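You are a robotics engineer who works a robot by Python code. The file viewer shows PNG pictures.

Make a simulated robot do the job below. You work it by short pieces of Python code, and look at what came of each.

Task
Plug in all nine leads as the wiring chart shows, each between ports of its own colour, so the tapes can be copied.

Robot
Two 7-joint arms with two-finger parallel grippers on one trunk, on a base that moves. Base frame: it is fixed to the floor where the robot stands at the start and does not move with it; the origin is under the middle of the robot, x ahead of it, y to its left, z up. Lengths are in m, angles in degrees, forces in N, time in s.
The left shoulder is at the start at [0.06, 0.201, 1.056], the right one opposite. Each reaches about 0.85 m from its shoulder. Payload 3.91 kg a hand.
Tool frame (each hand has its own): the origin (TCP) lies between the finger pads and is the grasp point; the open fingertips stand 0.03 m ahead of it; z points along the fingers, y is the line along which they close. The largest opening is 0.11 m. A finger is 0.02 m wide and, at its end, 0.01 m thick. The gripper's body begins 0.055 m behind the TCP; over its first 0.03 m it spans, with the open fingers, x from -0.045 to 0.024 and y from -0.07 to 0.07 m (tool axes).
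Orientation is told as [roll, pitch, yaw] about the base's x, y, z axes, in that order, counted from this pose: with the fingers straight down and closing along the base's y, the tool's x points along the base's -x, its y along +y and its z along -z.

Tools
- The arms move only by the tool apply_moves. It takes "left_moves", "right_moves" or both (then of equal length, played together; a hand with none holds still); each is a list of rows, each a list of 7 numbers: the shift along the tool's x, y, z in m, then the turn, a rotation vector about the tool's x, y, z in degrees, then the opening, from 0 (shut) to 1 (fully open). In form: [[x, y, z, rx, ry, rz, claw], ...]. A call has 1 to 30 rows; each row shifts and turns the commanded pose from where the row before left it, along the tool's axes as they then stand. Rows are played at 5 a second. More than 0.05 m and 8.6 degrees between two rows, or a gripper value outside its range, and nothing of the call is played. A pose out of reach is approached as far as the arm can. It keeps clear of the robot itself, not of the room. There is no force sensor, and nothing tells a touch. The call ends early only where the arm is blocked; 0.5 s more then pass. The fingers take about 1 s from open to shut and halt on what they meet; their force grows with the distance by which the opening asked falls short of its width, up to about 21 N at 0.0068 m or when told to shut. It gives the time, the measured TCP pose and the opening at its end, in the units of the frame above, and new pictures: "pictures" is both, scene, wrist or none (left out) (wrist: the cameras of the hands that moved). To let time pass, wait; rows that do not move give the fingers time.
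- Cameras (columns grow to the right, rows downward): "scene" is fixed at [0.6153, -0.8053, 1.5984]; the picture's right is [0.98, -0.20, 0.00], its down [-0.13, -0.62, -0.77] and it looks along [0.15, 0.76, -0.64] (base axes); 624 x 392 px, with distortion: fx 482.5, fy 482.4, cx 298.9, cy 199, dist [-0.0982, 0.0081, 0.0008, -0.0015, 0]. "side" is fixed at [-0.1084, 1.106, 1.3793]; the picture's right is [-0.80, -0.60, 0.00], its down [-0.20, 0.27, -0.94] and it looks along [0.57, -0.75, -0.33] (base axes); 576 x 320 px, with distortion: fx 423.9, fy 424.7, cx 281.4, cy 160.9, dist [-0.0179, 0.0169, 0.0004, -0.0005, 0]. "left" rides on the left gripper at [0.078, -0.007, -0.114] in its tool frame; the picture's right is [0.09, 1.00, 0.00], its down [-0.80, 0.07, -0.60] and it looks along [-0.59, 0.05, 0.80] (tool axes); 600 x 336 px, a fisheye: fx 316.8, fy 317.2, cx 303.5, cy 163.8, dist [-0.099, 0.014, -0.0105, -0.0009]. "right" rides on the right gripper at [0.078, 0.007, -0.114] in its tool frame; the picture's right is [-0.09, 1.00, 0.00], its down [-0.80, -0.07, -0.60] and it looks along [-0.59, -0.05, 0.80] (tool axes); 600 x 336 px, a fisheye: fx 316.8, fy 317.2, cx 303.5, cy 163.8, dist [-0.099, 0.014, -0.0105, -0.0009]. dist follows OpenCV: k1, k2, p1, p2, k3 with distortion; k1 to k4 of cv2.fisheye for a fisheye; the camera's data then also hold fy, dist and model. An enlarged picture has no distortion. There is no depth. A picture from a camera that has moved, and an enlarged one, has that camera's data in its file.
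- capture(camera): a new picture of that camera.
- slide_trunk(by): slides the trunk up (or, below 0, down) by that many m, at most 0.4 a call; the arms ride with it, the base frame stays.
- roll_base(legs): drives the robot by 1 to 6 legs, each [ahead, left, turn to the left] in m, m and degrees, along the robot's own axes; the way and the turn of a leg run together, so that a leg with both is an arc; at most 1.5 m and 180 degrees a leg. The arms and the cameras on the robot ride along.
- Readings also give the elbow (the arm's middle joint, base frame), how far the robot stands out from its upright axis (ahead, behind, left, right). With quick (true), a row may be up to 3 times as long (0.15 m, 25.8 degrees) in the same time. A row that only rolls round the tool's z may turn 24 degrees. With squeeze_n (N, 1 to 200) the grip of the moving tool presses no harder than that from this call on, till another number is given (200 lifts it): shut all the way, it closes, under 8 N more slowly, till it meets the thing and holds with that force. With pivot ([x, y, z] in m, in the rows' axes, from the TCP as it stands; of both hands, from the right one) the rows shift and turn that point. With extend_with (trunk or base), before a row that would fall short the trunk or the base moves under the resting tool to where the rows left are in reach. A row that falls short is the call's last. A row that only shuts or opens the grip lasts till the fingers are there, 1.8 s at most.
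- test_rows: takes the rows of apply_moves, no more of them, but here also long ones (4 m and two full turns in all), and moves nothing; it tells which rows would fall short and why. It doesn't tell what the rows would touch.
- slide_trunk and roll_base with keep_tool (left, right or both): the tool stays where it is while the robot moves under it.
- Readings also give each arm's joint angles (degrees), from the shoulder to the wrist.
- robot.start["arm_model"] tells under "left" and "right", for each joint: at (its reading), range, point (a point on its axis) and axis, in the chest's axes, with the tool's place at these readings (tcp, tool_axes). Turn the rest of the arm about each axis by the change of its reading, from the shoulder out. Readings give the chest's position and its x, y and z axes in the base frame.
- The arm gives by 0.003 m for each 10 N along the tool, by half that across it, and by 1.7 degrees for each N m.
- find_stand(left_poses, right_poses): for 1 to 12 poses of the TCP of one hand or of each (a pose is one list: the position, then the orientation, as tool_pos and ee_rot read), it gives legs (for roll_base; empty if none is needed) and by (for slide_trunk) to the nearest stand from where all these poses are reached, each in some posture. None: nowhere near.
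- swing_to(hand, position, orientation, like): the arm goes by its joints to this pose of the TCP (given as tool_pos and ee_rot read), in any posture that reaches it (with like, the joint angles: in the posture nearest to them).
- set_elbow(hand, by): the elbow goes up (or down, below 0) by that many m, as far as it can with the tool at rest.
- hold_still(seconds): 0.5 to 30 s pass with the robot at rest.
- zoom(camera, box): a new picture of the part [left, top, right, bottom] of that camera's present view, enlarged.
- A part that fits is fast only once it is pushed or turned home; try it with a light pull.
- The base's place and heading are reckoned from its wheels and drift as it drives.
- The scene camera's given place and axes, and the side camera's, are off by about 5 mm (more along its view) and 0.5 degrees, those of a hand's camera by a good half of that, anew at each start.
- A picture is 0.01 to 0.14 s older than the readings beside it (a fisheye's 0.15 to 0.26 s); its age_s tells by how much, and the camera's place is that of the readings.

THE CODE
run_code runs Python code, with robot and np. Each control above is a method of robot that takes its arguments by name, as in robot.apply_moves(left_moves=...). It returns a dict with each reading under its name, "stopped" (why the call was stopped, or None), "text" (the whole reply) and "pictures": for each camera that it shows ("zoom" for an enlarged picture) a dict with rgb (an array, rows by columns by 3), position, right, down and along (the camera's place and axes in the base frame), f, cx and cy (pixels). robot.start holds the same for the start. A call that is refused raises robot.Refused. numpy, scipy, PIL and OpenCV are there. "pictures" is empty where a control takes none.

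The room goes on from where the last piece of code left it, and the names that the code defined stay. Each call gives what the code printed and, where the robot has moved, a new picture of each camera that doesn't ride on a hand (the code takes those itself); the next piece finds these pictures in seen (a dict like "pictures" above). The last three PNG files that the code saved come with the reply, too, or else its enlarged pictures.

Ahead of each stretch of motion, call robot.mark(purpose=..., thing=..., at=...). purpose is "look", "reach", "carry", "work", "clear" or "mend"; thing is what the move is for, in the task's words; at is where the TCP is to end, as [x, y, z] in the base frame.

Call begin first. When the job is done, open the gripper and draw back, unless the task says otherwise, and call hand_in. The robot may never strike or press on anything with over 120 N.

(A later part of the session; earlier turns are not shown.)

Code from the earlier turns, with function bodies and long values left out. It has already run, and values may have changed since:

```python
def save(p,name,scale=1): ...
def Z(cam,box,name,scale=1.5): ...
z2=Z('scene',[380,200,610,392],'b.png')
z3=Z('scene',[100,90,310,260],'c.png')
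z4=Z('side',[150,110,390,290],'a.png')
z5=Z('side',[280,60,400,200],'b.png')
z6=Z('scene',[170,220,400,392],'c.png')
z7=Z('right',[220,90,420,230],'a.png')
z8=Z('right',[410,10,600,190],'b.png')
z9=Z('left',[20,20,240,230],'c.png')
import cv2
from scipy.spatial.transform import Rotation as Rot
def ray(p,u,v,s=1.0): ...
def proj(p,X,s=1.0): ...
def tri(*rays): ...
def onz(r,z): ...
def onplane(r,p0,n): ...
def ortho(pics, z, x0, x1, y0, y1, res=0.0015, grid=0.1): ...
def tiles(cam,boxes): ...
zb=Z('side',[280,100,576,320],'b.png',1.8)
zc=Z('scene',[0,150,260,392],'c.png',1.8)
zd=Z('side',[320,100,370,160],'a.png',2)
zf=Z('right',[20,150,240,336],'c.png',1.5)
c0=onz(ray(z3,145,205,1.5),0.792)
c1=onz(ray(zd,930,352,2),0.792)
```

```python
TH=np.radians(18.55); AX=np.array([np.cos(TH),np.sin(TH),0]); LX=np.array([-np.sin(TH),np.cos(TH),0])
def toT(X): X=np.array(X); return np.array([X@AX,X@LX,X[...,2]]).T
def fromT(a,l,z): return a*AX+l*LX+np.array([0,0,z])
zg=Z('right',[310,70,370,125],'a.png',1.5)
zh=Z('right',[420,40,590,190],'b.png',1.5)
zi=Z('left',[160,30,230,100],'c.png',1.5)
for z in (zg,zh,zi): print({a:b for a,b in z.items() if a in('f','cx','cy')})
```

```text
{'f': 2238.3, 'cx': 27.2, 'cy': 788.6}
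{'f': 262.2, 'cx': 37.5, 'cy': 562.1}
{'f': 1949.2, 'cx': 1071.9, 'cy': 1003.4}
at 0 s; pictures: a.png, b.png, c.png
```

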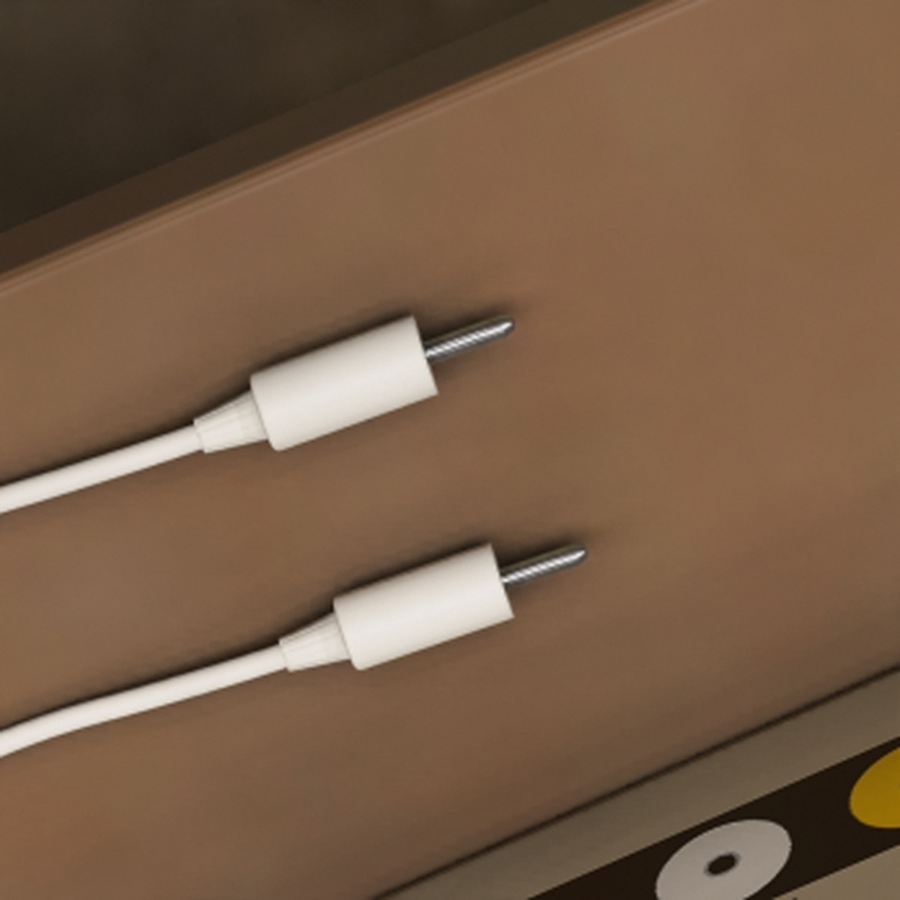

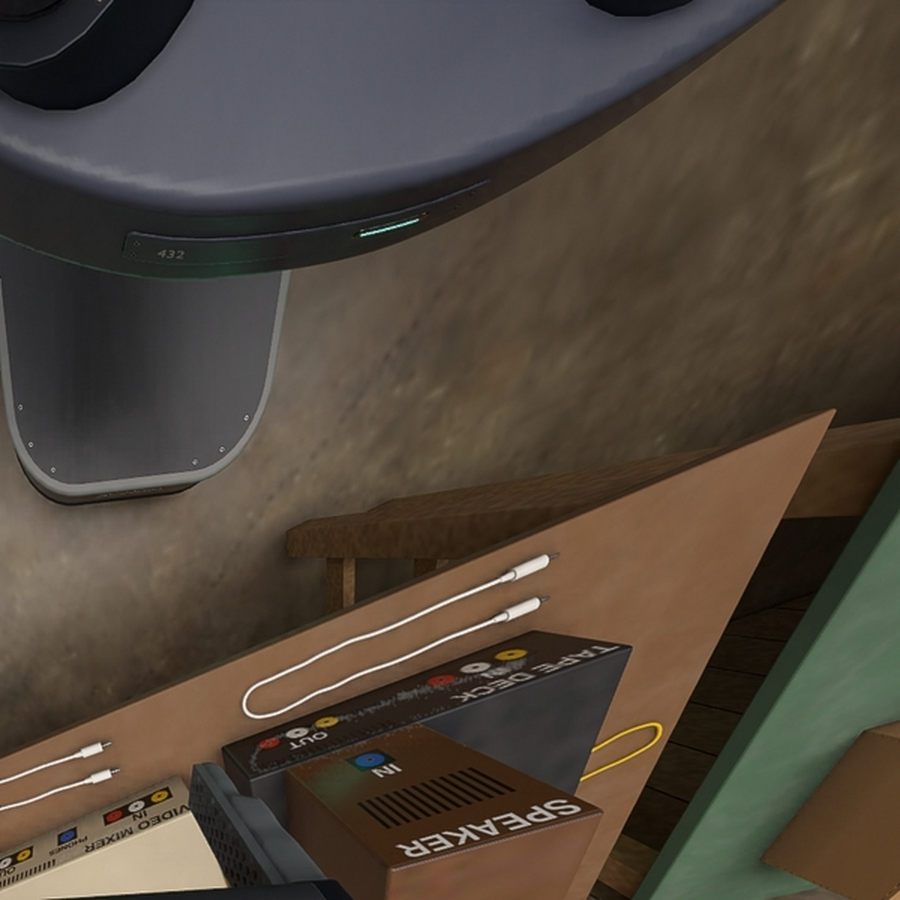

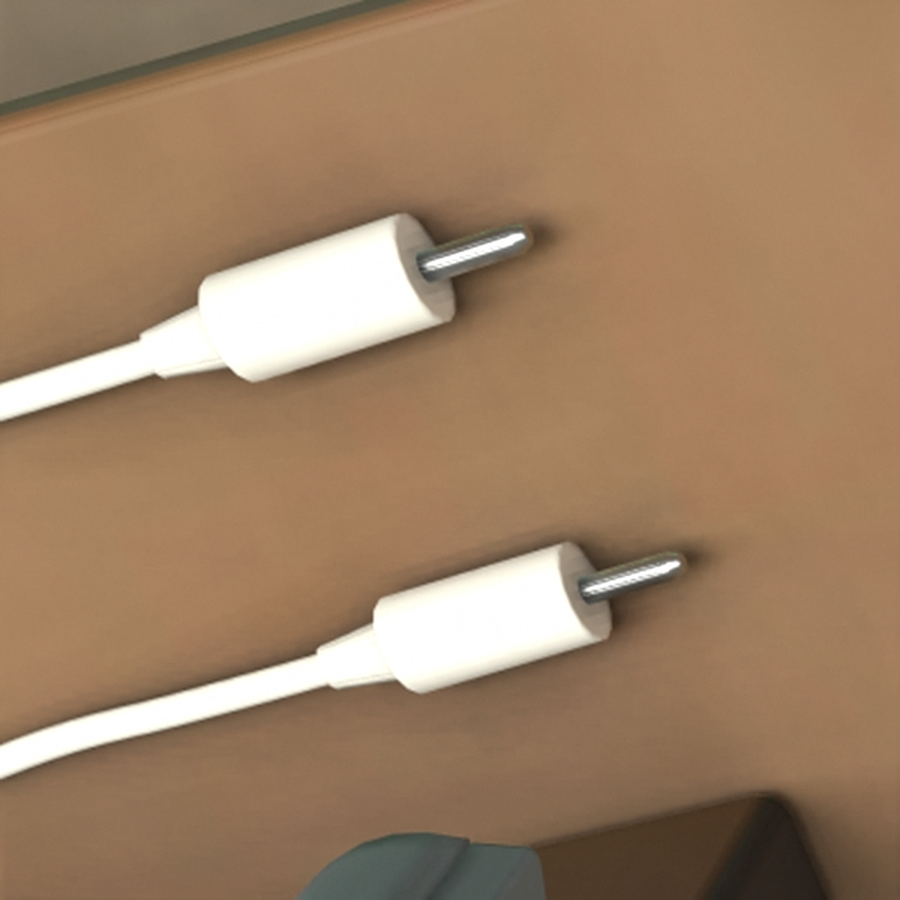

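```python
P=lambda p,u,v,z=0.8,s=1.5: onz(ray(p,u,v,s),z)
for nm,p,pts in (('W2n',zg,[(515,323),(426,355),(260,411),(199,435),(413,316),(438,394)]),('W2f',zg,[(586,552),(501,581),(343,635),(284,655),(490,544),(513,616)]),
    ('W1n',zi,[(534,236),(424,267),(222,327),(150,355),(399,213),(447,322)]),('W1f',zi,[(688,562),(585,590),(393,645),(325,669),(565,542),(603,640)])):
    q=[P(p,*x) for x in pts]
    print(nm,toT(q[0]),toT(q[1]),toT(q[2]),[round(np.linalg.norm(q[i]-q[i+1]),4) for i in (0,1,2,4)])
T3=lambda *r:(toT(tri(*r)[0]),tri(*r)[1])
print('mixer top FL',T3(ray(z6,233,30,1.5),ray(z4,563,196,1.5)))
print('mixer top FR',T3(ray(z6,529,398,1.5),ray(zd,435,405,2),ray(z9,108,874,1.5)))
print('mixer bottom FR',toT(P(z6,533,493,0.792)),'BR',toT(P(z6,828,310,0.792)), 'FL',toT(P(z7,778,236,0.792)),'FR',toT(P(z7,88,540,0.792)))
for z in (0.87,0.875,0.88): print('mixer top',z,toT(P(z6,529,398,z)),toT(P(z6,841,211,z)),toT(P(z6,233,30,z)),toT(P(z3,783,354,z)))
print('deck top FL',T3(ray(z3,296,188,1.5),ray(z4,478,295,1.5),ray(z8,633,643,1.5)))
print('deck top FR',T3(ray(z3,447,425,1.5),ray(z8,255,776,1.5)))
print('deck bot FL',toT(P(z4,478,381,0.792)),toT(P(z8,534,628,0.792)),toT(P(zi,765,793,0.792)),'BL',toT(P(z4,272,347,0.792)),'FR',toT(P(z3,464,527,0.792)),toT(P(z8,225,744,0.792)))
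print('deck top BR',toT(P(z3,735,326,0.872)))
print('spk top FL',T3(ray(z3,322,95,1.5),ray(z8,604,806,1.5)),'FR',T3(ray(z3,386,184,1.5),ray(z8,394,864,1.5)))
print('spk bot FR',toT(P(z3,425,394,0.872)),'BR',toT(P(z3,610,331,0.872)))
print('spk port',T3(ray(z3,385,306,1.5),ray(z8,373,756,1.5),ray(z9,378,797,1.5)))
for n,a,b,c in (('y',(402,403),(329,719),(463,737)),('w',(417,429),(301,729),(439,742)),('r',(433,455),(272,739),(413,748))):
    print('deck out',n,T3(ray(z3,*a,1.5),ray(z8,*b,1.5),ray(z9,*c,1.5)))
print('rec bot FL',toT(P(zd,549,586,0.792,2)),'FR',toT(P(zd,724,370,0.792,2)))
print('rec top FL',T3(ray(zd,555,362,2),ray(z6,546,535,1.5)))
print('mon top FL',T3(ray(z5,466,88,1.5),ray(z2,52,433,1.5)))
```

```text
W2n [ 0.4676 -0.2787  0.8   ] [ 0.467  -0.2926  0.8   ] [ 0.4653 -0.3187  0.8   ] [np.float64(0.0139), np.float64(0.0262), np.float64(0.01), np.float64(0.0132)]
W2f [ 0.5075 -0.2808  0.8   ] [ 0.5069 -0.2945  0.8   ] [ 0.5058 -0.3205  0.8   ] [np.float64(0.0138), np.float64(0.026), np.float64(0.0099), np.float64(0.0132)]
W1n [0.4556 0.1884 0.8   ] [0.4557 0.174  0.8   ] [0.4563 0.1468 0.8   ] [np.float64(0.0144), np.float64(0.0271), np.float64(0.0103), np.float64(0.0127)]
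W1f [0.4962 0.1901 0.8   ] [0.4964 0.1758 0.8   ] [0.4973 0.1484 0.8   ] [np.float64(0.0143), np.float64(0.0274), np.float64(0.0102), np.float64(0.0129)]
mixer top FL (array([ 0.547 , -0.1745,  0.8491]), [0.0126, 0.0126])
mixer top FR (array([ 0.573 , -0.5484,  0.8927]), [0.0003, 0.0012, 0.0012])
mixer bottom FR [ 0.5787 -0.5439  0.792 ] BR [ 0.7992 -0.5278  0.792 ] FL [ 0.5505 -0.2111  0.792 ] FR [ 0.5761 -0.5504  0.792 ]
mixer top 0.87 [ 0.5806 -0.5353  0.87  ] [ 0.8053 -0.5169  0.87  ] [ 0.5536 -0.1911  0.87  ] [ 0.7753 -0.1722  0.87  ]
mixer top 0.875 [ 0.5789 -0.5382  0.875 ] [ 0.802  -0.5199  0.875 ] [ 0.5521 -0.1964  0.875 ] [ 0.7723 -0.1776  0.875 ]
mixer top 0.88 [ 0.5771 -0.5411  0.88  ] [ 0.7987 -0.523   0.88  ] [ 0.5505 -0.2016  0.88  ] [ 0.7692 -0.183   0.88  ]
deck top FL (array([0.5317, 0.1843, 0.8882]), [0.0013, 0.0007, 0.0011])
deck top FR (array([ 0.5325, -0.1486,  0.8899]), [0.0009, 0.0009])
deck bot FL [0.5325 0.1787 0.792 ] [0.5352 0.1865 0.792 ] [0.5301 0.1841 0.792 ] BL [0.7509 0.1834 0.792 ] FR [ 0.5333 -0.1441  0.792 ] [ 0.5351 -0.1499  0.792 ]
deck top BR [ 0.76   -0.1285  0.872 ]
spk top FL (array([0.5298, 0.009 , 1.0599]), [0.0012, 0.0012]) FR (array([ 0.5306, -0.1144,  1.0594]), [0.0011, 0.0011])
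spk bot FR [ 0.5369 -0.0886  0.872 ] BR [ 0.6783 -0.0882  0.872 ]
spk port (array([ 0.5281, -0.0547,  0.9295]), [0.0011, 0.0008, 0.0006])
deck out y (array([ 0.5289, -0.0439,  0.8329]), [0.0013, 0.0006, 0.0018])
deck out w (array([ 0.5286, -0.075 ,  0.8324]), [0.0013, 0.0008, 0.0019])
deck out r (array([ 0.528 , -0.108 ,  0.8335]), [0.0019, 0.0007, 0.0018])
rec bot FL [ 0.5427 -0.6425  0.792 ] FR [ 0.5231 -0.9816  0.792 ]
rec top FL (array([ 0.541 , -0.618 ,  0.8929]), [0.0004, 0.0004])
mon top FL (array([ 0.5361, -0.6959,  1.0825]), [0.0012, 0.0012])
at 0 s; pictures: none, as the robot has not moved
```

```python
zj=Z('side',[235,105,345,215],'a.png',2)
zk=Z('scene',[10,100,130,230],'b.png',2)
zl=Z('right',[390,90,500,215],'c.png',1.5)
```

```text
at 0 s; pictures: a.png, b.png, c.png
```

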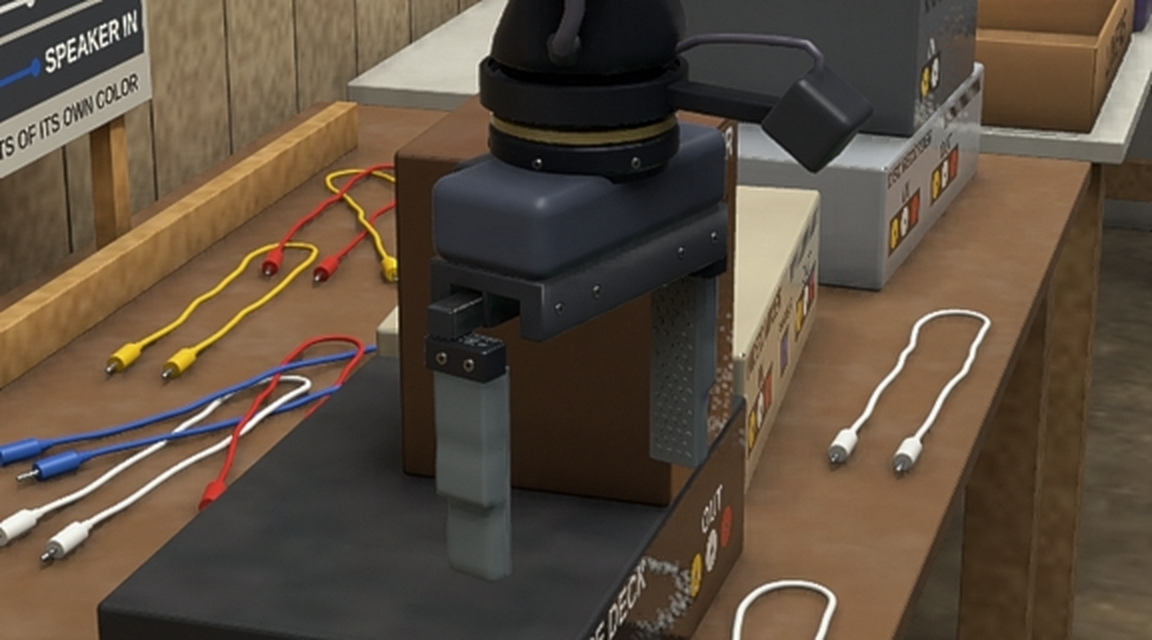

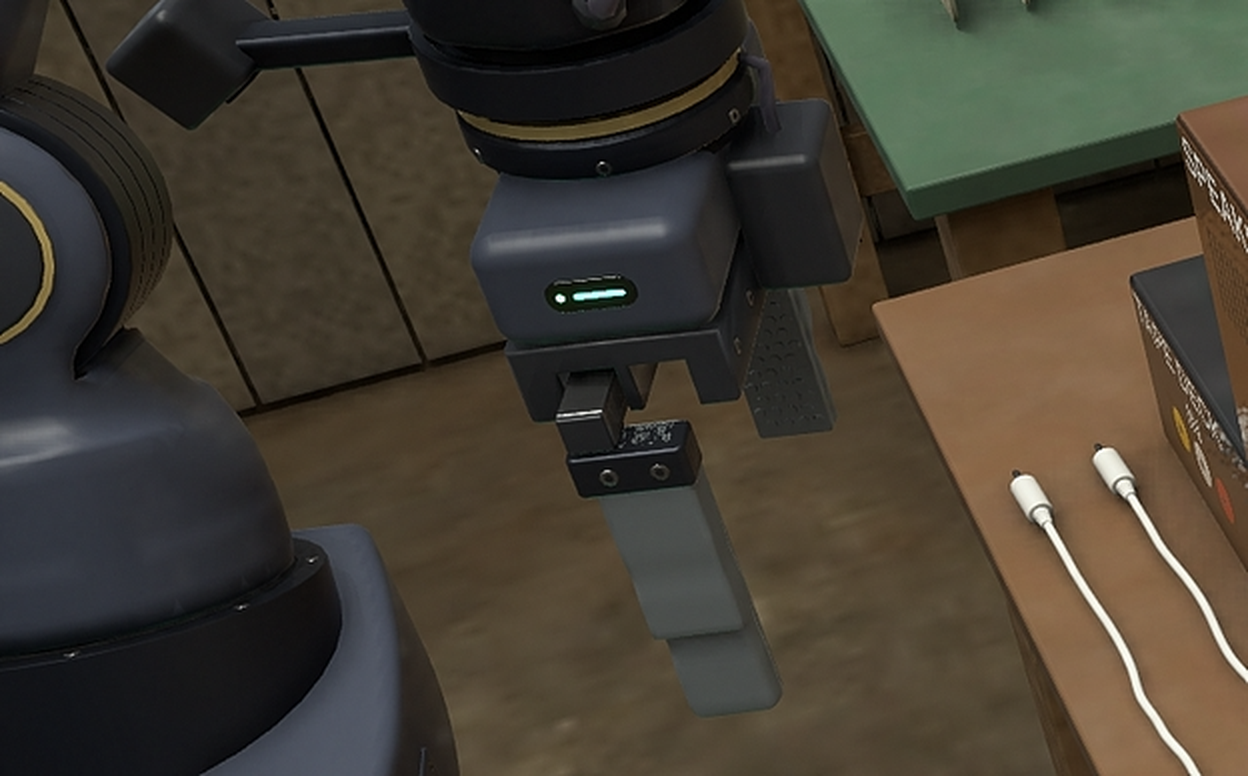

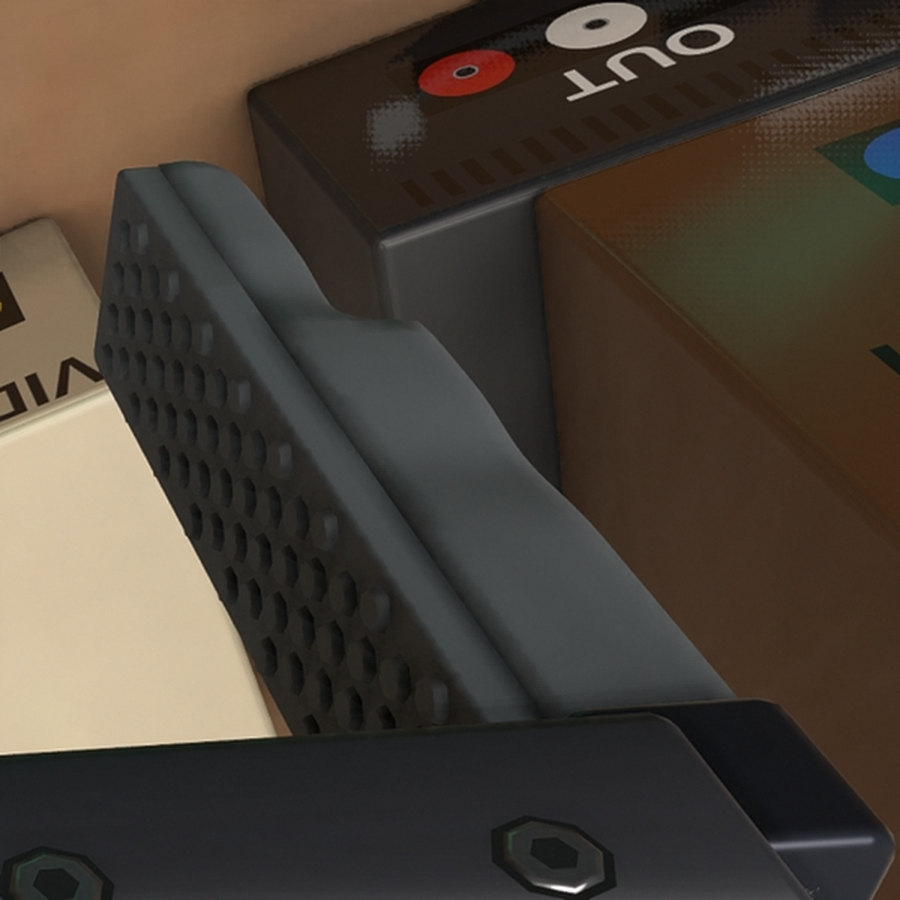

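```python
R0=np.diag([-1.,1,-1])
def Rof(rpy): return Rot.from_euler('xyz',rpy,degrees=True).as_matrix()@R0
def rpyof(R): return Rot.from_matrix(R@R0.T).as_euler('xyz',degrees=True)
ST=dict(robot.start)
def pose(h,st=None):
    st=st or ST
    return np.array(st[h+'_tool_pos'],float),Rof(st[h+'_ee_rot'])
def toolray(h,r,st=None):
    p,R=pose(h,st); return R.T@(r[0]-p),R.T@r[1]
for h in('left','right'):
    p,R=pose(h); c=robot.start['pictures'][h]
    print(h,R.T@(c['position']-p),R.T@c['right'],R.T@c['down'],R.T@c['along'])
ty=lambda u,v,n,d:onplane(toolray('right',ray(zl,u,v,1.5)),np.array(n)*d,np.array(n))
print('pad corners',ty(120,170,[0,1,0],0.055),ty(96,362,[0,1,0],0.055))
print('tip outer',ty(225,168,[1,0,0],0.01),'step',ty(330,305,[1,0,0],0.01),ty(425,323,[1,0,0],0.01),'rail',ty(670,715,[1,0,0],0.024),ty(810,895,[1,0,0],0.024))
tz=lambda u,v,n,d:onplane(toolray('right',ray(zk,u,v,2)),np.array(n)*d,np.array(n))
print('rail',tz(532,420,[0,1,0],-0.06),tz(738,400,[0,1,0],-0.06),'tip',tz(695,715,[0,1,0],-0.065),tz(778,705,[0,1,0],-0.065),'cam',tz(108,68,[0,1,0],-0.005),tz(192,128,[0,1,0],-0.005),tz(265,62,[0,1,0],-0.005),'box',tz(850,280,[0,1,0],-0.02),tz(830,105,[0,1,0],-0.02))
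print('chest',[onplane(ray(zb,u,v,1.8),[0,0.26,0],np.array([0,1,0])) for u,v in ((637,440),(640,355),(970,552),(995,470))])
print('chest front',[onz(ray(zc,u,v,1.8),0.88) for u,v in ((192,108),(222,190),(225,260),(165,400),(10,550))])
print('chest bottom',[onz(ray(z8,u,v,1.5),0.80) for u,v in ((0,238),(100,268),(200,277),(300,268),(450,215),(600,120),(780,0))])
print(robot.test_rows(right_moves=[[0,0,0.05,0,0,0,1]]))
```

```text
left [ 0.0789 -0.0066 -0.1141] [0.089  0.996  0.0016] [-0.8017  0.0726 -0.5933] [-0.5911  0.0515  0.805 ]
right [ 0.0781  0.0076 -0.113 ] [-0.0888  0.9961  0.0015] [-0.8014 -0.0705 -0.5939] [-0.5915 -0.0539  0.8046]
pad corners [0.007  0.055  0.0296] [-0.012   0.055   0.0294]
tip outer [0.01   0.0611 0.0225] step [ 0.01    0.0612 -0.0001] [ 0.01    0.0664 -0.0034] rail [ 0.024   0.0513 -0.0576] [ 0.024   0.0513 -0.0674]
rail [ 0.0167 -0.06   -0.0582] [-0.0281 -0.06   -0.0575] tip [ 0.0053 -0.065   0.0303] [-0.0144 -0.065   0.0304] cam [ 0.0949 -0.005  -0.1273] [ 0.0837 -0.005  -0.1108] [ 0.0629 -0.005  -0.1254] box [-0.0498 -0.02   -0.0621] [-0.0571 -0.02   -0.1093]
chest [array([0.1224, 0.26  , 0.8342]), array([0.1291, 0.26  , 0.9146]), array([-0.1233,  0.26  ,  0.837 ]), array([-0.1253,  0.26  ,  0.9087])]
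chest front [array([0.1303, 0.2264, 0.88  ]), array([0.1807, 0.1058, 0.88  ]), array([0.2012, 0.0191, 0.88  ]), array([ 0.1914, -0.1182,  0.88  ]), array([ 0.1278, -0.2258,  0.88  ])]
chest bottom [array([ 0.1491, -0.1952,  0.8   ]), array([ 0.1684, -0.1245,  0.8   ]), array([ 0.1791, -0.051 ,  0.8   ]), array([0.1818, 0.0216, 0.8   ]), array([0.1685, 0.12  , 0.8   ]), array([0.1405, 0.199 , 0.8   ]), array([0.1102, 0.2776, 0.8   ])]
{'stopped': None, 'text': 'every row is in reach', 'every row is in reach': '', 'pictures': {}}
at 0 s; pictures: scene, side
```

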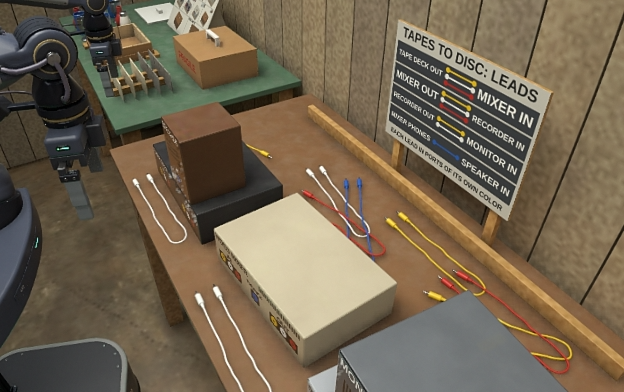

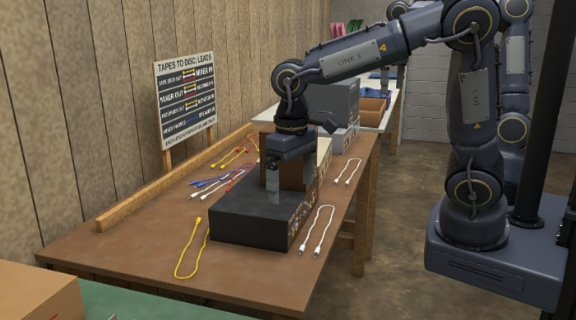

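```python
AM=robot.start['arm_model']
def fk(h,q):
    m=AM[h]; R=np.eye(3); t=np.zeros(3); pts=[]; axs=[]
    for i in range(7):
        p=np.array(m['point'][i]); a=np.array(m['axis'][i]); a=a/np.linalg.norm(a)
        pts.append(R@p+t); axs.append(R@a)
        Ri=Rot.from_rotvec(a*np.radians(q[i]-m['at'][i])).as_matrix()
        t=R@(p-Ri@p)+t; R=R@Ri
    TA=np.array(m['tool_axes']).T; U,_,V=np.linalg.svd(TA)
    return R@np.array(m['tcp'])+t,R@(U@V),np.array(pts),np.array(axs)
def ik(h,p,R,q0,it=60):
    q=np.array(q0,float); rg=np.array(AM[h]['range'])
    for k in range(it):
        t,Rt,pts,axs=fk(h,q)
        e=np.r_[p-t,0.2*Rot.from_matrix(R@Rt.T).as_rotvec()]
        if np.linalg.norm(e)<1e-4: break
        J=np.vstack([np.cross(axs,t-pts).T,0.2*axs.T])
        dq=J.T@np.linalg.solve(J@J.T+1e-4*np.eye(6),e)
        dq=dq*min(1,0.25/np.abs(dq).max())
        q=np.clip(q+np.degrees(dq),rg[:,0]+1,rg[:,1]-1)
    return q,np.linalg.norm(e)
Rz=lambda d:Rot.from_euler('z',d,degrees=True).as_matrix()
def Rtool(head,tilt,roll=0):
    # head: base-frame heading (deg) in which the held plug points; tilt: lean of the fingers toward the plug's tip
    return Rz(head)@Rot.from_euler('x',roll,degrees=True).as_matrix()@Rot.from_euler('y',-tilt,degrees=True).as_matrix()@R0
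T0=18.55
def chestT(a,l,hd=0,z=1.146): return fromT(a,l,z),Rz(T0+hd)
def chest_now(st=None):
    st=st or ST; return np.array(st['chest position']),np.array(st['chest axes']).T
# boxes in the table frame: centre a,l, yaw, half a, half l, z0, z1
BOX=dict(deck=(0.641,0.017,0,0.11,0.17,0.79,0.892),spk=(0.60,-0.053,0,0.07,0.062,0.89,1.06),mix=(0.672,-0.371,4.6,0.11,0.17,0.79,0.892),
  rec=(0.643,-0.80,-3,0.11,0.172,0.79,0.892),mon=(0.64,-0.82,-3,0.11,0.125,0.89,1.083),table=(0.785,-0.1,0,0.35,0.72,0.75,0.792),rail=(1.075,-0.1,0,0.018,0.62,0.79,0.835),chart=(1.125,-0.2,0,0.02,0.25,0.79,1.25),wall=(1.26,0,0,0.1,2,0,2.5))
def boxd(PT,b):
    c=(PT[:,:2]-b[:2])@Rz(b[2])[:2,:2]
    d=np.c_[np.abs(c[:,0])-b[3],np.abs(c[:,1])-b[4],np.abs(PT[:,2]-(b[5]+b[6])/2)-(b[6]-b[5])/2]
    return np.linalg.norm(np.maximum(d,0),axis=1)+np.minimum(d.max(1),0)
def gridbox(x,y,z,n=(3,5,3)): return np.array([[a,b,c] for a in np.linspace(*x,n[0]) for b in np.linspace(*y,n[1]) for c in np.linspace(*z,n[2])])
def handpts(w):
    B=np.vstack([gridbox((-0.024,0.024),(-0.056,0.056),(-0.11,-0.055),(3,9,4)),gridbox((-0.047,-0.024),(-0.022,0.022),(-0.11,-0.06)),gridbox((0.06,0.1),(-0.022,0.022),(-0.148,-0.108)),
       gridbox((-0.013,0.013),(w/2,w/2+0.017),(-0.055,0.0),(2,2,5)),gridbox((-0.013,0.013),(-w/2-0.017,-w/2),(-0.055,0.0),(2,2,5))])
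    return B
def armpts(h,q,ch):
    t,Rt,pts,axs=fk(h,q); W=lambda x:ch[1]@x+ch[0]
    S,E,Wr,t=W(pts[1]),W(pts[3]),W(pts[5]),W(t); z=ch[1]@Rt[:,2]
    P=np.vstack([np.linspace(S,E,7),np.linspace(E,Wr,8),np.linspace(Wr,t-0.12*z,3)]); r=np.r_[[0.065]*7,[0.055]*8,[0.047]*3]
    return P,r
def clear(h,q,ch,w=0.03,pR=None,off=np.zeros(3)):
    P,r=armpts(h,q,ch); t,Rt,_,_=fk(h,q)
    p,R=pR if pR is not None else (ch[1]@t+ch[0],ch[1]@Rt)
    H=handpts(w)@R.T+p
    da=min(((boxd(toT(P-off),b)-r).min(),k) for k,b in BOX.items()); dh=min((boxd(toT(H-off),b).min(),k) for k,b in BOX.items())
    return (round(da[0],3),da[1]),(round(dh[0],3),dh[1])
def tryp(h,ch,a,l,z,hd,tilt=20,roll=0,w=0.03):
    R=Rtool(T0+hd,tilt,roll); p=fromT(a,l,z)-0.026*R[:,2]
    q,e=ik(h,ch[1].T@(p-ch[0]),ch[1].T@R,AM[h]['at'],200)
    return np.round(q).astype(int).tolist(),round(e,3),clear(h,q,ch,w,(p,R))
ch=chestT(0.08,-0.36)
for n,a,l,z,hd in (('W2n',.466,-.309,.799,87),('W2f',.49,-.31,.799,87),('W1n',.456,.157,.799,90),('deck',.51,-.075,.833,0),('spk',.51,-.055,.93,0),('mixin',.533,-.276,.833,4.6),('mixout',.55,-.48,.833,4.6),('recin',.52,-.7,.833,-3),('recout',.51,-.86,.833,-3),('mon',.515,-.76,.93,-3)):
    for h in('left','right'): print(n,h,tryp(h,ch,a,l,z,hd))
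```

```text
W2n left ([-41, 73, -16, 100, -33, 34, 152], np.float64(0.0), ((np.float64(0.06), 'mix'), (np.float64(0.027), 'table')))
W2n right ([-14, 68, 7, 107, -56, 8, -15], np.float64(0.0), ((np.float64(0.06), 'mix'), (np.float64(0.027), 'table')))
W2f left ([-40, 74, -18, 96, -29, 36, 146], np.float64(0.0), ((np.float64(0.038), 'mix'), (np.float64(0.012), 'mix')))
W2f right ([-9, 69, 11, 102, -54, 14, -21], np.float64(0.0), ((np.float64(0.038), 'mix'), (np.float64(0.012), 'mix')))
W1n left ([11, 57, -41, 100, -4, 8, 64], np.float64(0.0), ((np.float64(0.04), 'spk'), (np.float64(0.019), 'deck')))
W1n right ([-76, 117, 35, 3, -26, 90, -50], np.float64(0.309), ((np.float64(0.209), 'table'), (np.float64(0.019), 'deck')))
deck left ([2, 47, -23, 121, -15, -12, -2], np.float64(0.0), ((np.float64(0.023), 'spk'), (np.float64(0.005), 'spk')))
deck right ([-52, 90, 6, 55, -48, 49, 86], np.float64(0.0), ((np.float64(0.023), 'spk'), (np.float64(0.005), 'spk')))
spk left ([1, 28, -21, 123, -22, 6, 1], np.float64(0.0), ((np.float64(0.023), 'spk'), (np.float64(0.005), 'spk')))
spk right ([-54, 83, 11, 52, -45, 60, 81], np.float64(0.0), ((np.float64(0.023), 'spk'), (np.float64(0.005), 'spk')))
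mixin left ([-44, 67, -34, 115, -32, -5, 64], np.float64(0.0), ((np.float64(0.059), 'mix'), (np.float64(0.018), 'mix')))
mixin right ([-44, 70, -10, 97, -62, 19, 93], np.float64(0.0), ((np.float64(0.059), 'mix'), (np.float64(0.018), 'mix')))
mixout left ([-49, 75, -13, 86, -42, 26, 85], np.float64(0.0), ((np.float64(0.058), 'mix'), (np.float64(0.017), 'mix')))
mixout right ([-40, 67, -40, 114, -60, -14, 77], np.float64(0.0), ((np.float64(0.058), 'mix'), (np.float64(0.017), 'mix')))
recin left ([-56, 101, 6, 33, -40, 57, 73], np.float64(0.0), ((np.float64(0.019), 'mon'), (np.float64(0.001), 'mon')))
recin right ([6, 47, -27, 116, -49, -10, 30], np.float64(0.0), ((np.float64(0.019), 'mon'), (np.float64(0.001), 'mon')))
recout left ([-86, 117, 42, 3, -61, 84, -171], np.float64(0.449), ((np.float64(0.258), 'table'), (np.float64(0.003), 'mon')))
recout right ([52, 42, 7, 98, -17, 11, -32], np.float64(0.0), ((np.float64(0.021), 'mon'), (np.float64(0.003), 'mon')))
mon left ([-63, 114, 13, 3, -38, 86, 57], np.float64(0.128), ((np.float64(0.069), 'mon'), (np.float64(0.003), 'mon')))
mon right ([29, 26, -3, 114, -23, 13, -10], np.float64(0.0), ((np.float64(0.021), 'mon'), (np.float64(0.003), 'mon')))
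at 0 s; pictures: none, as the robot has not moved
```

```python
def cap(cam):
    r=robot.capture(camera=cam); return r['pictures'][cam]
def zat(cam,X,half=50,raw=None):
    raw=raw or cap(cam); u,v=proj(raw,X)[0]; H,W=raw['rgb'].shape[:2]
    hx=half; hy=half if cam in('left','right') else half*H/W
    u=np.clip(u,hx,W-hx); v=np.clip(v,hy,H-hy)
    return robot.zoom(camera=cam,box=[int(round(x)) for x in (u-hx,v-hy,u+hx,v+hy)])['pictures']['zoom']
def draw(im,p,pts,s=1,col=(0,255,0),closed=False,dot=False):
    uv=proj(p,pts,s)
    if dot:
        for x in uv: cv2.drawMarker(im,(int(round(x[0])),int(round(x[1]))),col,cv2.MARKER_CROSS,9,1)
    else: cv2.polylines(im,[np.round(uv*16).astype(np.int32)],closed,col,1,cv2.LINE_AA,4)
FP={}
for h in('left','right'):
    p,R=pose(h); ims=[]; raw=cap(h)
    for sg in(-1,1):
        z=zat(h,p+R@[0,sg*0.057,0.018],36,raw); FP[h,sg]=z
        im=z['rgb'].copy(); im=np.clip(im*1.5,0,255).astype(np.uint8)
        draw(im,z,[p+R@np.array(x) for x in([0.01,sg*.055,-0.02],[0.01,sg*.055,0.03],[-0.01,sg*.055,0.03],[-0.01,sg*.055,-0.02])])
        ims.append(im)
    save(np.hstack(ims),'a.png' if h=='left' else 'b.png',1.25)
```

```text
at 0 s; pictures: a.png, b.png
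```

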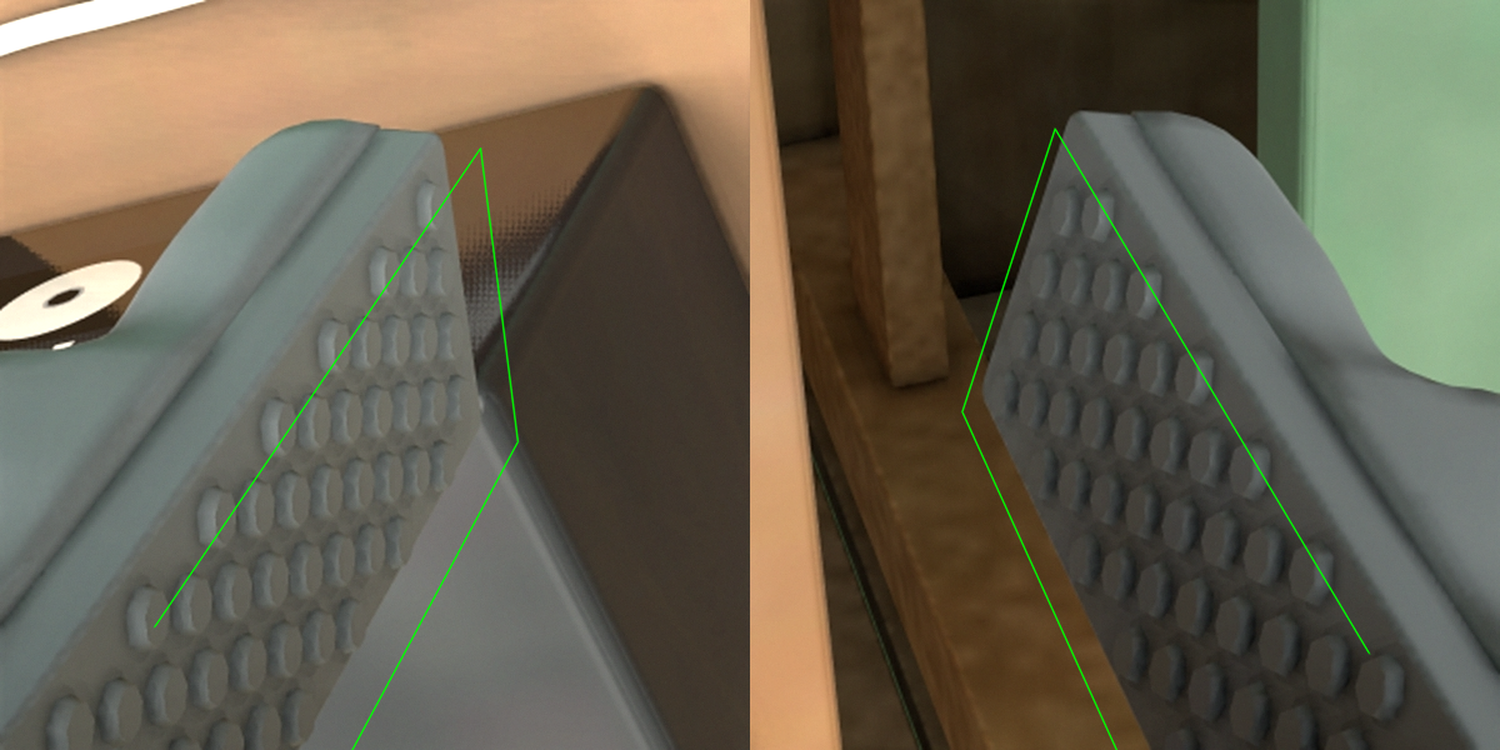

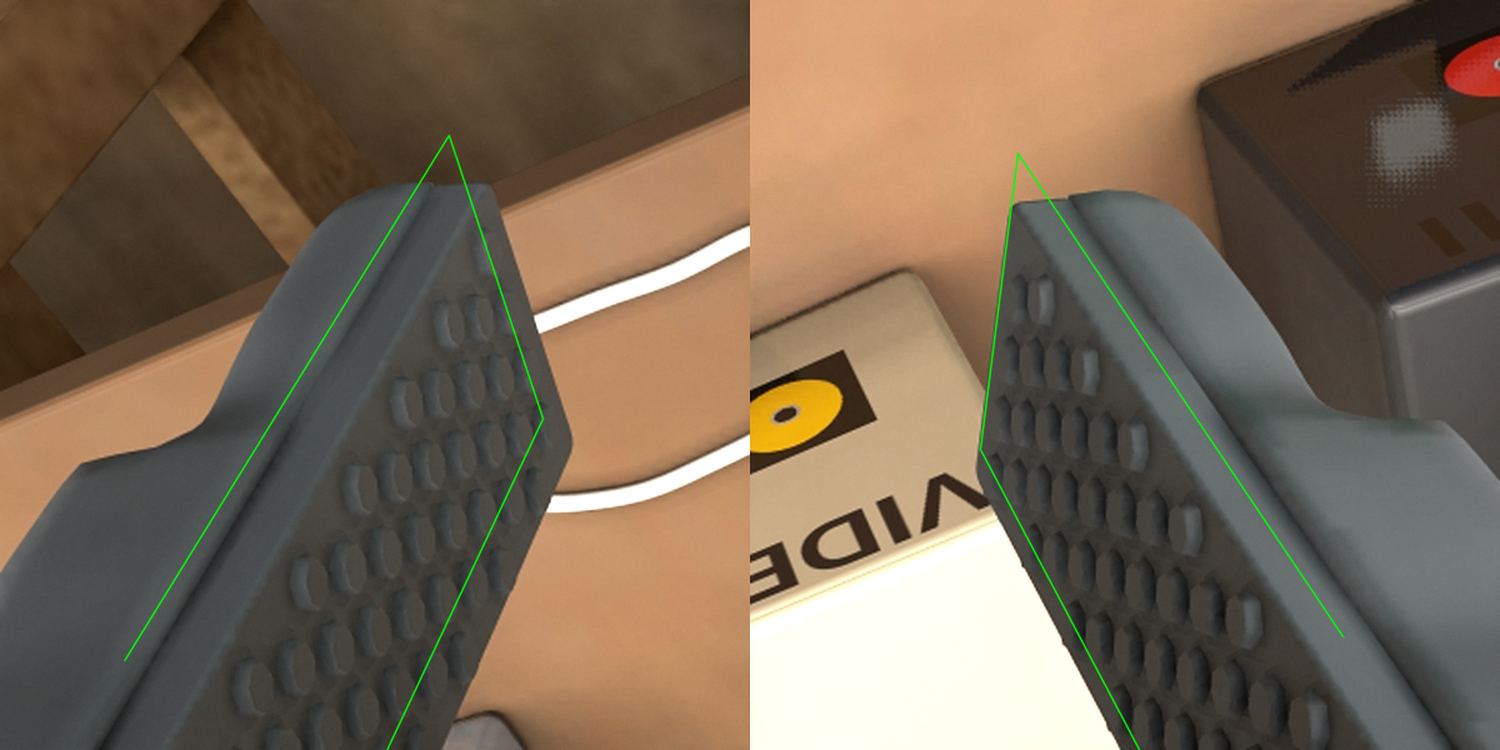

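```python
from scipy.optimize import least_squares
from scipy import ndimage as ndi
meta=lambda p:{k:v for k,v in p.items() if k!='rgb'}
# nominal camera-in-tool
MN={}
for h in('left','right'):
    s=-1 if h=='left' else 1
    Rm=np.array([[-s*0.0889,0.996,0.0015],[-0.8015,-s*0.0715,-0.5936],[-0.5913,-s*0.0527,0.8048]]).T
    U,_,V=np.linalg.svd(Rm); MN[h]=(np.array([0.0784,s*0.0071,-0.1137]),U@V)
def camR(p):
    U,_,V=np.linalg.svd(np.array([p['right'],p['down'],p['along']]).T); return U@V
def tool_from_cam(h,p):
    R=camR(p)@MN[h][1].T; return np.array(p['position'])-R@MN[h][0],R
PADS=[]
for h,sg,c1,c2,e1,e2 in (('left',-1,(441,133),(480,420),(0,697),(300,748)),('left',1,(323,112),(233,388),(700,690),(395,748)),('right',-1,(489,185),(574,445),(130,748),(435,748)),('right',1,(263,205),(226,470),(620,748),(370,748))):
    z=FP[h,sg]; xy=lambda c:np.array([((c[0]+.5)/1.25-.5-z['cx'])/z['f'],((c[1]+.5)/1.25-.5-z['cy'])/z['f']])
    PADS+= [(h,sg,0.11,1,xy(c1)),(h,sg,0.11,-1,xy(c2))]
# devices: origin x,y,z, yaw (deg, base heading of the way in); ports: offset to the right along the panel
DEV=dict(deck=[*fromT(0.529,-0.0755,0.833),T0],spk=[*fromT(0.528,-0.0547,0.9295),T0],mix=[0.6103,-0.0867,0.832,23.2],rec=[*fromT(0.538,-0.715,0.833),T0-3.2],mon=[*fromT(0.534,-0.76,0.93),T0-3.2])
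GRP=dict(deck_out=('deck',0.,'ywr'),deck_in=('deck',-0.175,'ywr'),spk_in=('spk',0.,'b'),mix_in=('mix',0.,'ywr'),mix_ph=('mix',0.103,'b'),mix_out=('mix',0.206,'ywr'),rec_in=('rec',0.,'ywr'),rec_out=('rec',0.14,'ywr'),mon_in=('mon',0.,'yw'))
GOFF={k:v[1] for k,v in GRP.items()}; SP=[0.032]
def port(g,c,dev=None,goff=None,sp=None):
    d=(dev or DEV)[GRP[g][0]]; u=(goff or GOFF)[g]+{'y':-1,'w':0,'r':1,'b':0}[c]*(sp or SP[0]); t=np.radians(d[3])
    return np.array(d[:3])+u*np.array([np.sin(t),-np.cos(t),0])
def phead(g): return DEV[GRP[g][0]][3]
DEL={k:np.zeros(6) for k in('left','right','scene','side')}
STAND=[np.zeros(3)]  # odometry->world: dx,dy,dyaw(rad) about a point near the table
PIV=np.array([0.6,-0.2,0])
def G(k=-1,S=None):
    s=(S if S is not None else STAND)[k]; R=Rz(np.degrees(s[2])); return R,PIV-R@PIV+np.array([s[0],s[1],0])
def o2w(p,R,k=-1): g=G(k); return g[0]@p+g[1],g[0]@R
def w2o(p,R,k=-1): g=G(k); return g[0].T@(p-g[1]),g[0].T@R
def cpose(p,cam,k=-1,D=None,S=None):
    d=(D or DEL)[cam]; R=camR(p); t=np.array(p['position'])+R@d[:3]; R=R@Rot.from_rotvec(d[3:]).as_matrix()
    if cam in('left','right'):
        g=G(k,S); t=g[0]@t+g[1]; R=g[0]@R
    return t,R
def corr(p,cam,k=-1):
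    t,R=cpose(p,cam,k); q=dict(p); q.update(position=t,right=R[:,0],down=R[:,1],along=R[:,2]); return q
def zw(cam,X,half=50,raw=None):
    raw=raw or cap(cam); u,v=proj(corr(raw,cam),X)[0]; H,W=raw['rgb'].shape[:2]
    hx=half; hy=half if cam in('left','right') else half*H/W
    u=np.clip(u,hx,W-hx); v=np.clip(v,hy,H-hy)
    return robot.zoom(camera=cam,box=[int(round(x)) for x in (u-hx,v-hy,u+hx,v+hy)])['pictures']['zoom']
def rectify(pc,c,ex,ey,hw,hh,res):
    us=np.arange(-hw,hw,res); vs=np.arange(-hh,hh,res); U,V=np.meshgrid(us,vs)
    P=c+U.reshape(-1,1)*ex+V.reshape(-1,1)*ey
    uv=proj(pc,P).reshape(U.shape+(2,)).astype(np.float32)
    return cv2.remap(pc['rgb'],uv[...,0],uv[...,1],cv2.INTER_CUBIC),us,vs
def cscore(im,c):
    f=im.astype(np.float32); r,g,b=f[...,0],f[...,1],f[...,2]
    return {'y':np.minimum(r,g*1.3)-b*1.1,'r':r-1.3*np.maximum(g,b),'b':b-1.2*r,'w':2*f.min(2)-f.max(2)}[c]
def find_disc(im,c,x0,y0,res,rad=0.0112,search=0.012):
    s=cv2.GaussianBlur(cscore(im,c),(0,0),1.0); R=rad/res
    n=int(R*1.3); yy,xx=np.mgrid[-n:n+1,-n:n+1]; rr=np.hypot(xx,yy)
    k=((rr<R*0.95)&(rr>R*0.4)).astype(np.float32); k/=k.sum(); k2=((rr>R*1.08)&(rr<R*1.27)).astype(np.float32); k-=k2/k2.sum()
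    m=cv2.filter2D(s,-1,k); Y,X=np.mgrid[:s.shape[0],:s.shape[1]]; m[np.hypot(X-x0,Y-y0)>search/res]=-1e9
    y,x=np.unravel_index(m.argmax(),m.shape); con=m.max(); cx,cy,Rf=float(x),float(y),R
    an=np.linspace(0,2*np.pi,120,endpoint=False); ok=np.ones(120,bool)
    for w in(0.22,0.1):
        rs=np.linspace(Rf*(1-w),Rf*(1+w),61)
        v=ndi.map_coordinates(s,[cy+np.outer(np.sin(an),rs),cx+np.outer(np.cos(an),rs)],order=1); d=-np.gradient(v,axis=1); j=d.argmax(1)
        drop=v[:,:5].mean(1)-v[:,-5:].mean(1); good=(drop>0.45*np.percentile(drop,80))&(j>2)&(j<58)
        if good.sum()<25: return None
        r=rs[j]; px,py=(cx+r*np.cos(an))[good],(cy+r*np.sin(an))[good]
        f=least_squares(lambda t:np.r_[np.hypot(px-t[0],py-t[1])-t[2],3*(t[2]-R)/R*5],[cx,cy,Rf],loss='cauchy',f_scale=0.00015/res); cx,cy,Rf=f.x
        inl=(np.abs(f.fun[:-1])<0.00035/res).sum()
    return cx,cy,Rf*res,inl/120,con
OBS=[]; NPIC=[0]
def see(cam,g,cols=None,raw=None,search=0.012,add=True,mininl=0.45,half=None):
    raw=raw or cap(cam); cols=cols or GRP[g][2]; rc=corr(raw,cam)
    c=np.mean([port(g,k) for k in cols],0); t=np.radians(phead(g)); ex=np.array([np.sin(t),-np.cos(t),0]); ey=np.array([0,0,-1.])
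    hw=0.016*len(cols)+0.012
    uv=proj(rc,[c+a*hw*ex+b*0.022*ey for a in(-1,1) for b in(-1,1)]); hf=half or max(np.abs(uv-proj(rc,c)).max(),25 if cam in('left','right') else 45)
    z=zw(cam,c,min(hf,160),raw); zc=corr(z,cam); res=0.00015
    im,us,vs=rectify(zc,c,ex,ey,hw,0.028,res); out=[]; vis=im.copy()
    for k in cols:
        f=find_disc(im,k,((port(g,k)-c)@ex+hw)/res,0.028/res,res,search=search)
        if f is None: continue
        X=c+(f[0]*res-hw)*ex+(f[1]*res-0.028)*ey; u,v=proj(zc,X)[0]; good=f[3]>=mininl and f[4]>12
        cv2.circle(vis,(int(f[0]*16),int(f[1]*16)),int(f[2]/res*16),(0,255,0) if good else (255,0,255),1,cv2.LINE_AA,4); cv2.drawMarker(vis,(int(round(f[0])),int(round(f[1]))),(0,255,0),cv2.MARKER_CROSS,7,1)
        dd=X-port(g,k); out.append((k,round(dd@ex*1e3,2),round(dd[2]*1e3,2),round(f[2]*1e3,2),round(f[3],2)))
        if good and add: OBS.append(dict(cam=cam,k=len(STAND)-1,m=meta(z),g=g,c=k,xy=np.array([(u-z['cx'])/z['f'],(v-z['cy'])/z['f']]),pic=(cam,len(STAND)-1,tuple(np.round(z['position'],4))),q=f[3]))
    print(cam,g,[tuple(map(lambda x:x if isinstance(x,str) else float(x),o)) for o in out]); return vis
def sheet(ims,name,w=1500):
    rows=[];cur=[];x=0
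    for im in ims:
        if x+im.shape[1]>w and cur: rows.append(cur);cur=[];x=0
        cur.append(im);x+=im.shape[1]
    rows.append(cur); W=max(sum(i.shape[1] for i in r) for r in rows); H=sum(max(i.shape[0] for i in r) for r in rows)
    o=np.zeros((H,W,3),np.uint8); y=0
    for r in rows:
        x=0
        for i in r: o[y:y+i.shape[0],x:x+i.shape[1]]=i; x+=i.shape[1]
        y+=max(i.shape[0] for i in r)
    save(o,name)
ims=[see(c,g,add=False) for c,g in (('right','mix_in'),('right','mix_out'),('right','mix_ph'),('right','spk_in'),('right','deck_out'),('scene','mix_in'),('scene','mix_out'),('side','rec_in'),('side','rec_out'),('side','mon_in'),('left','deck_out'),('side','deck_out'))]
sheet(ims,'a.png',1700)
```

```text
right mix_in [('y', 0.62, -1.16, 11.08, 1.0), ('w', 0.72, -1.29, 11.05, 1.0), ('r', 0.65, -1.44, 11.08, 1.0)]
right mix_out [('y', 1.38, -2.01, 11.12, 0.99), ('w', 1.6, -2.18, 11.18, 1.0), ('r', 2.04, -2.32, 11.13, 1.0)]
right mix_ph [('b', 1.04, -1.73, 11.13, 1.0)]
right spk_in [('b', -0.27, -0.75, 10.92, 1.0)]
right deck_out [('y', 0.49, -0.21, 11.0, 0.98), ('w', 0.25, -0.35, 11.0, 1.0), ('r', -0.25, -0.44, 11.02, 0.95)]
scene mix_in [('y', 1.1, 1.36, 11.11, 0.97), ('w', 1.29, 1.64, 10.99, 0.95), ('r', 1.33, 1.99, 11.02, 0.68)]
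scene mix_out [('y', 1.55, 2.69, 11.14, 1.0), ('w', 1.48, 2.93, 11.08, 1.0), ('r', 1.81, 3.34, 11.04, 0.82)]
side rec_in [('y', -12.15, -4.99, 11.47, 0.48), ('w', -10.28, -5.22, 11.31, 0.42), ('r', -10.01, -5.19, 10.85, 0.33)]
side rec_out [('y', -11.03, -5.14, 11.86, 0.41), ('w', -10.82, -5.3, 11.31, 0.42), ('r', -9.98, -4.46, 11.9, 0.33)]
side mon_in [('y', 13.98, -2.79, 11.09, 0.38), ('w', 16.3, -3.1, 11.25, 0.62)]
left deck_out [('y', 4.5, -3.69, 11.32, 0.82), ('w', 5.32, -3.46, 11.36, 0.98), ('r', 5.76, -3.24, 11.27, 0.78)]
side deck_out [('y', -2.34, -0.67, 11.24, 0.54), ('w', -2.1, -0.51, 11.17, 0.57), ('r', -2.35, -0.52, 11.18, 0.32)]
at 0 s; pictures: none, as the robot has not moved
```

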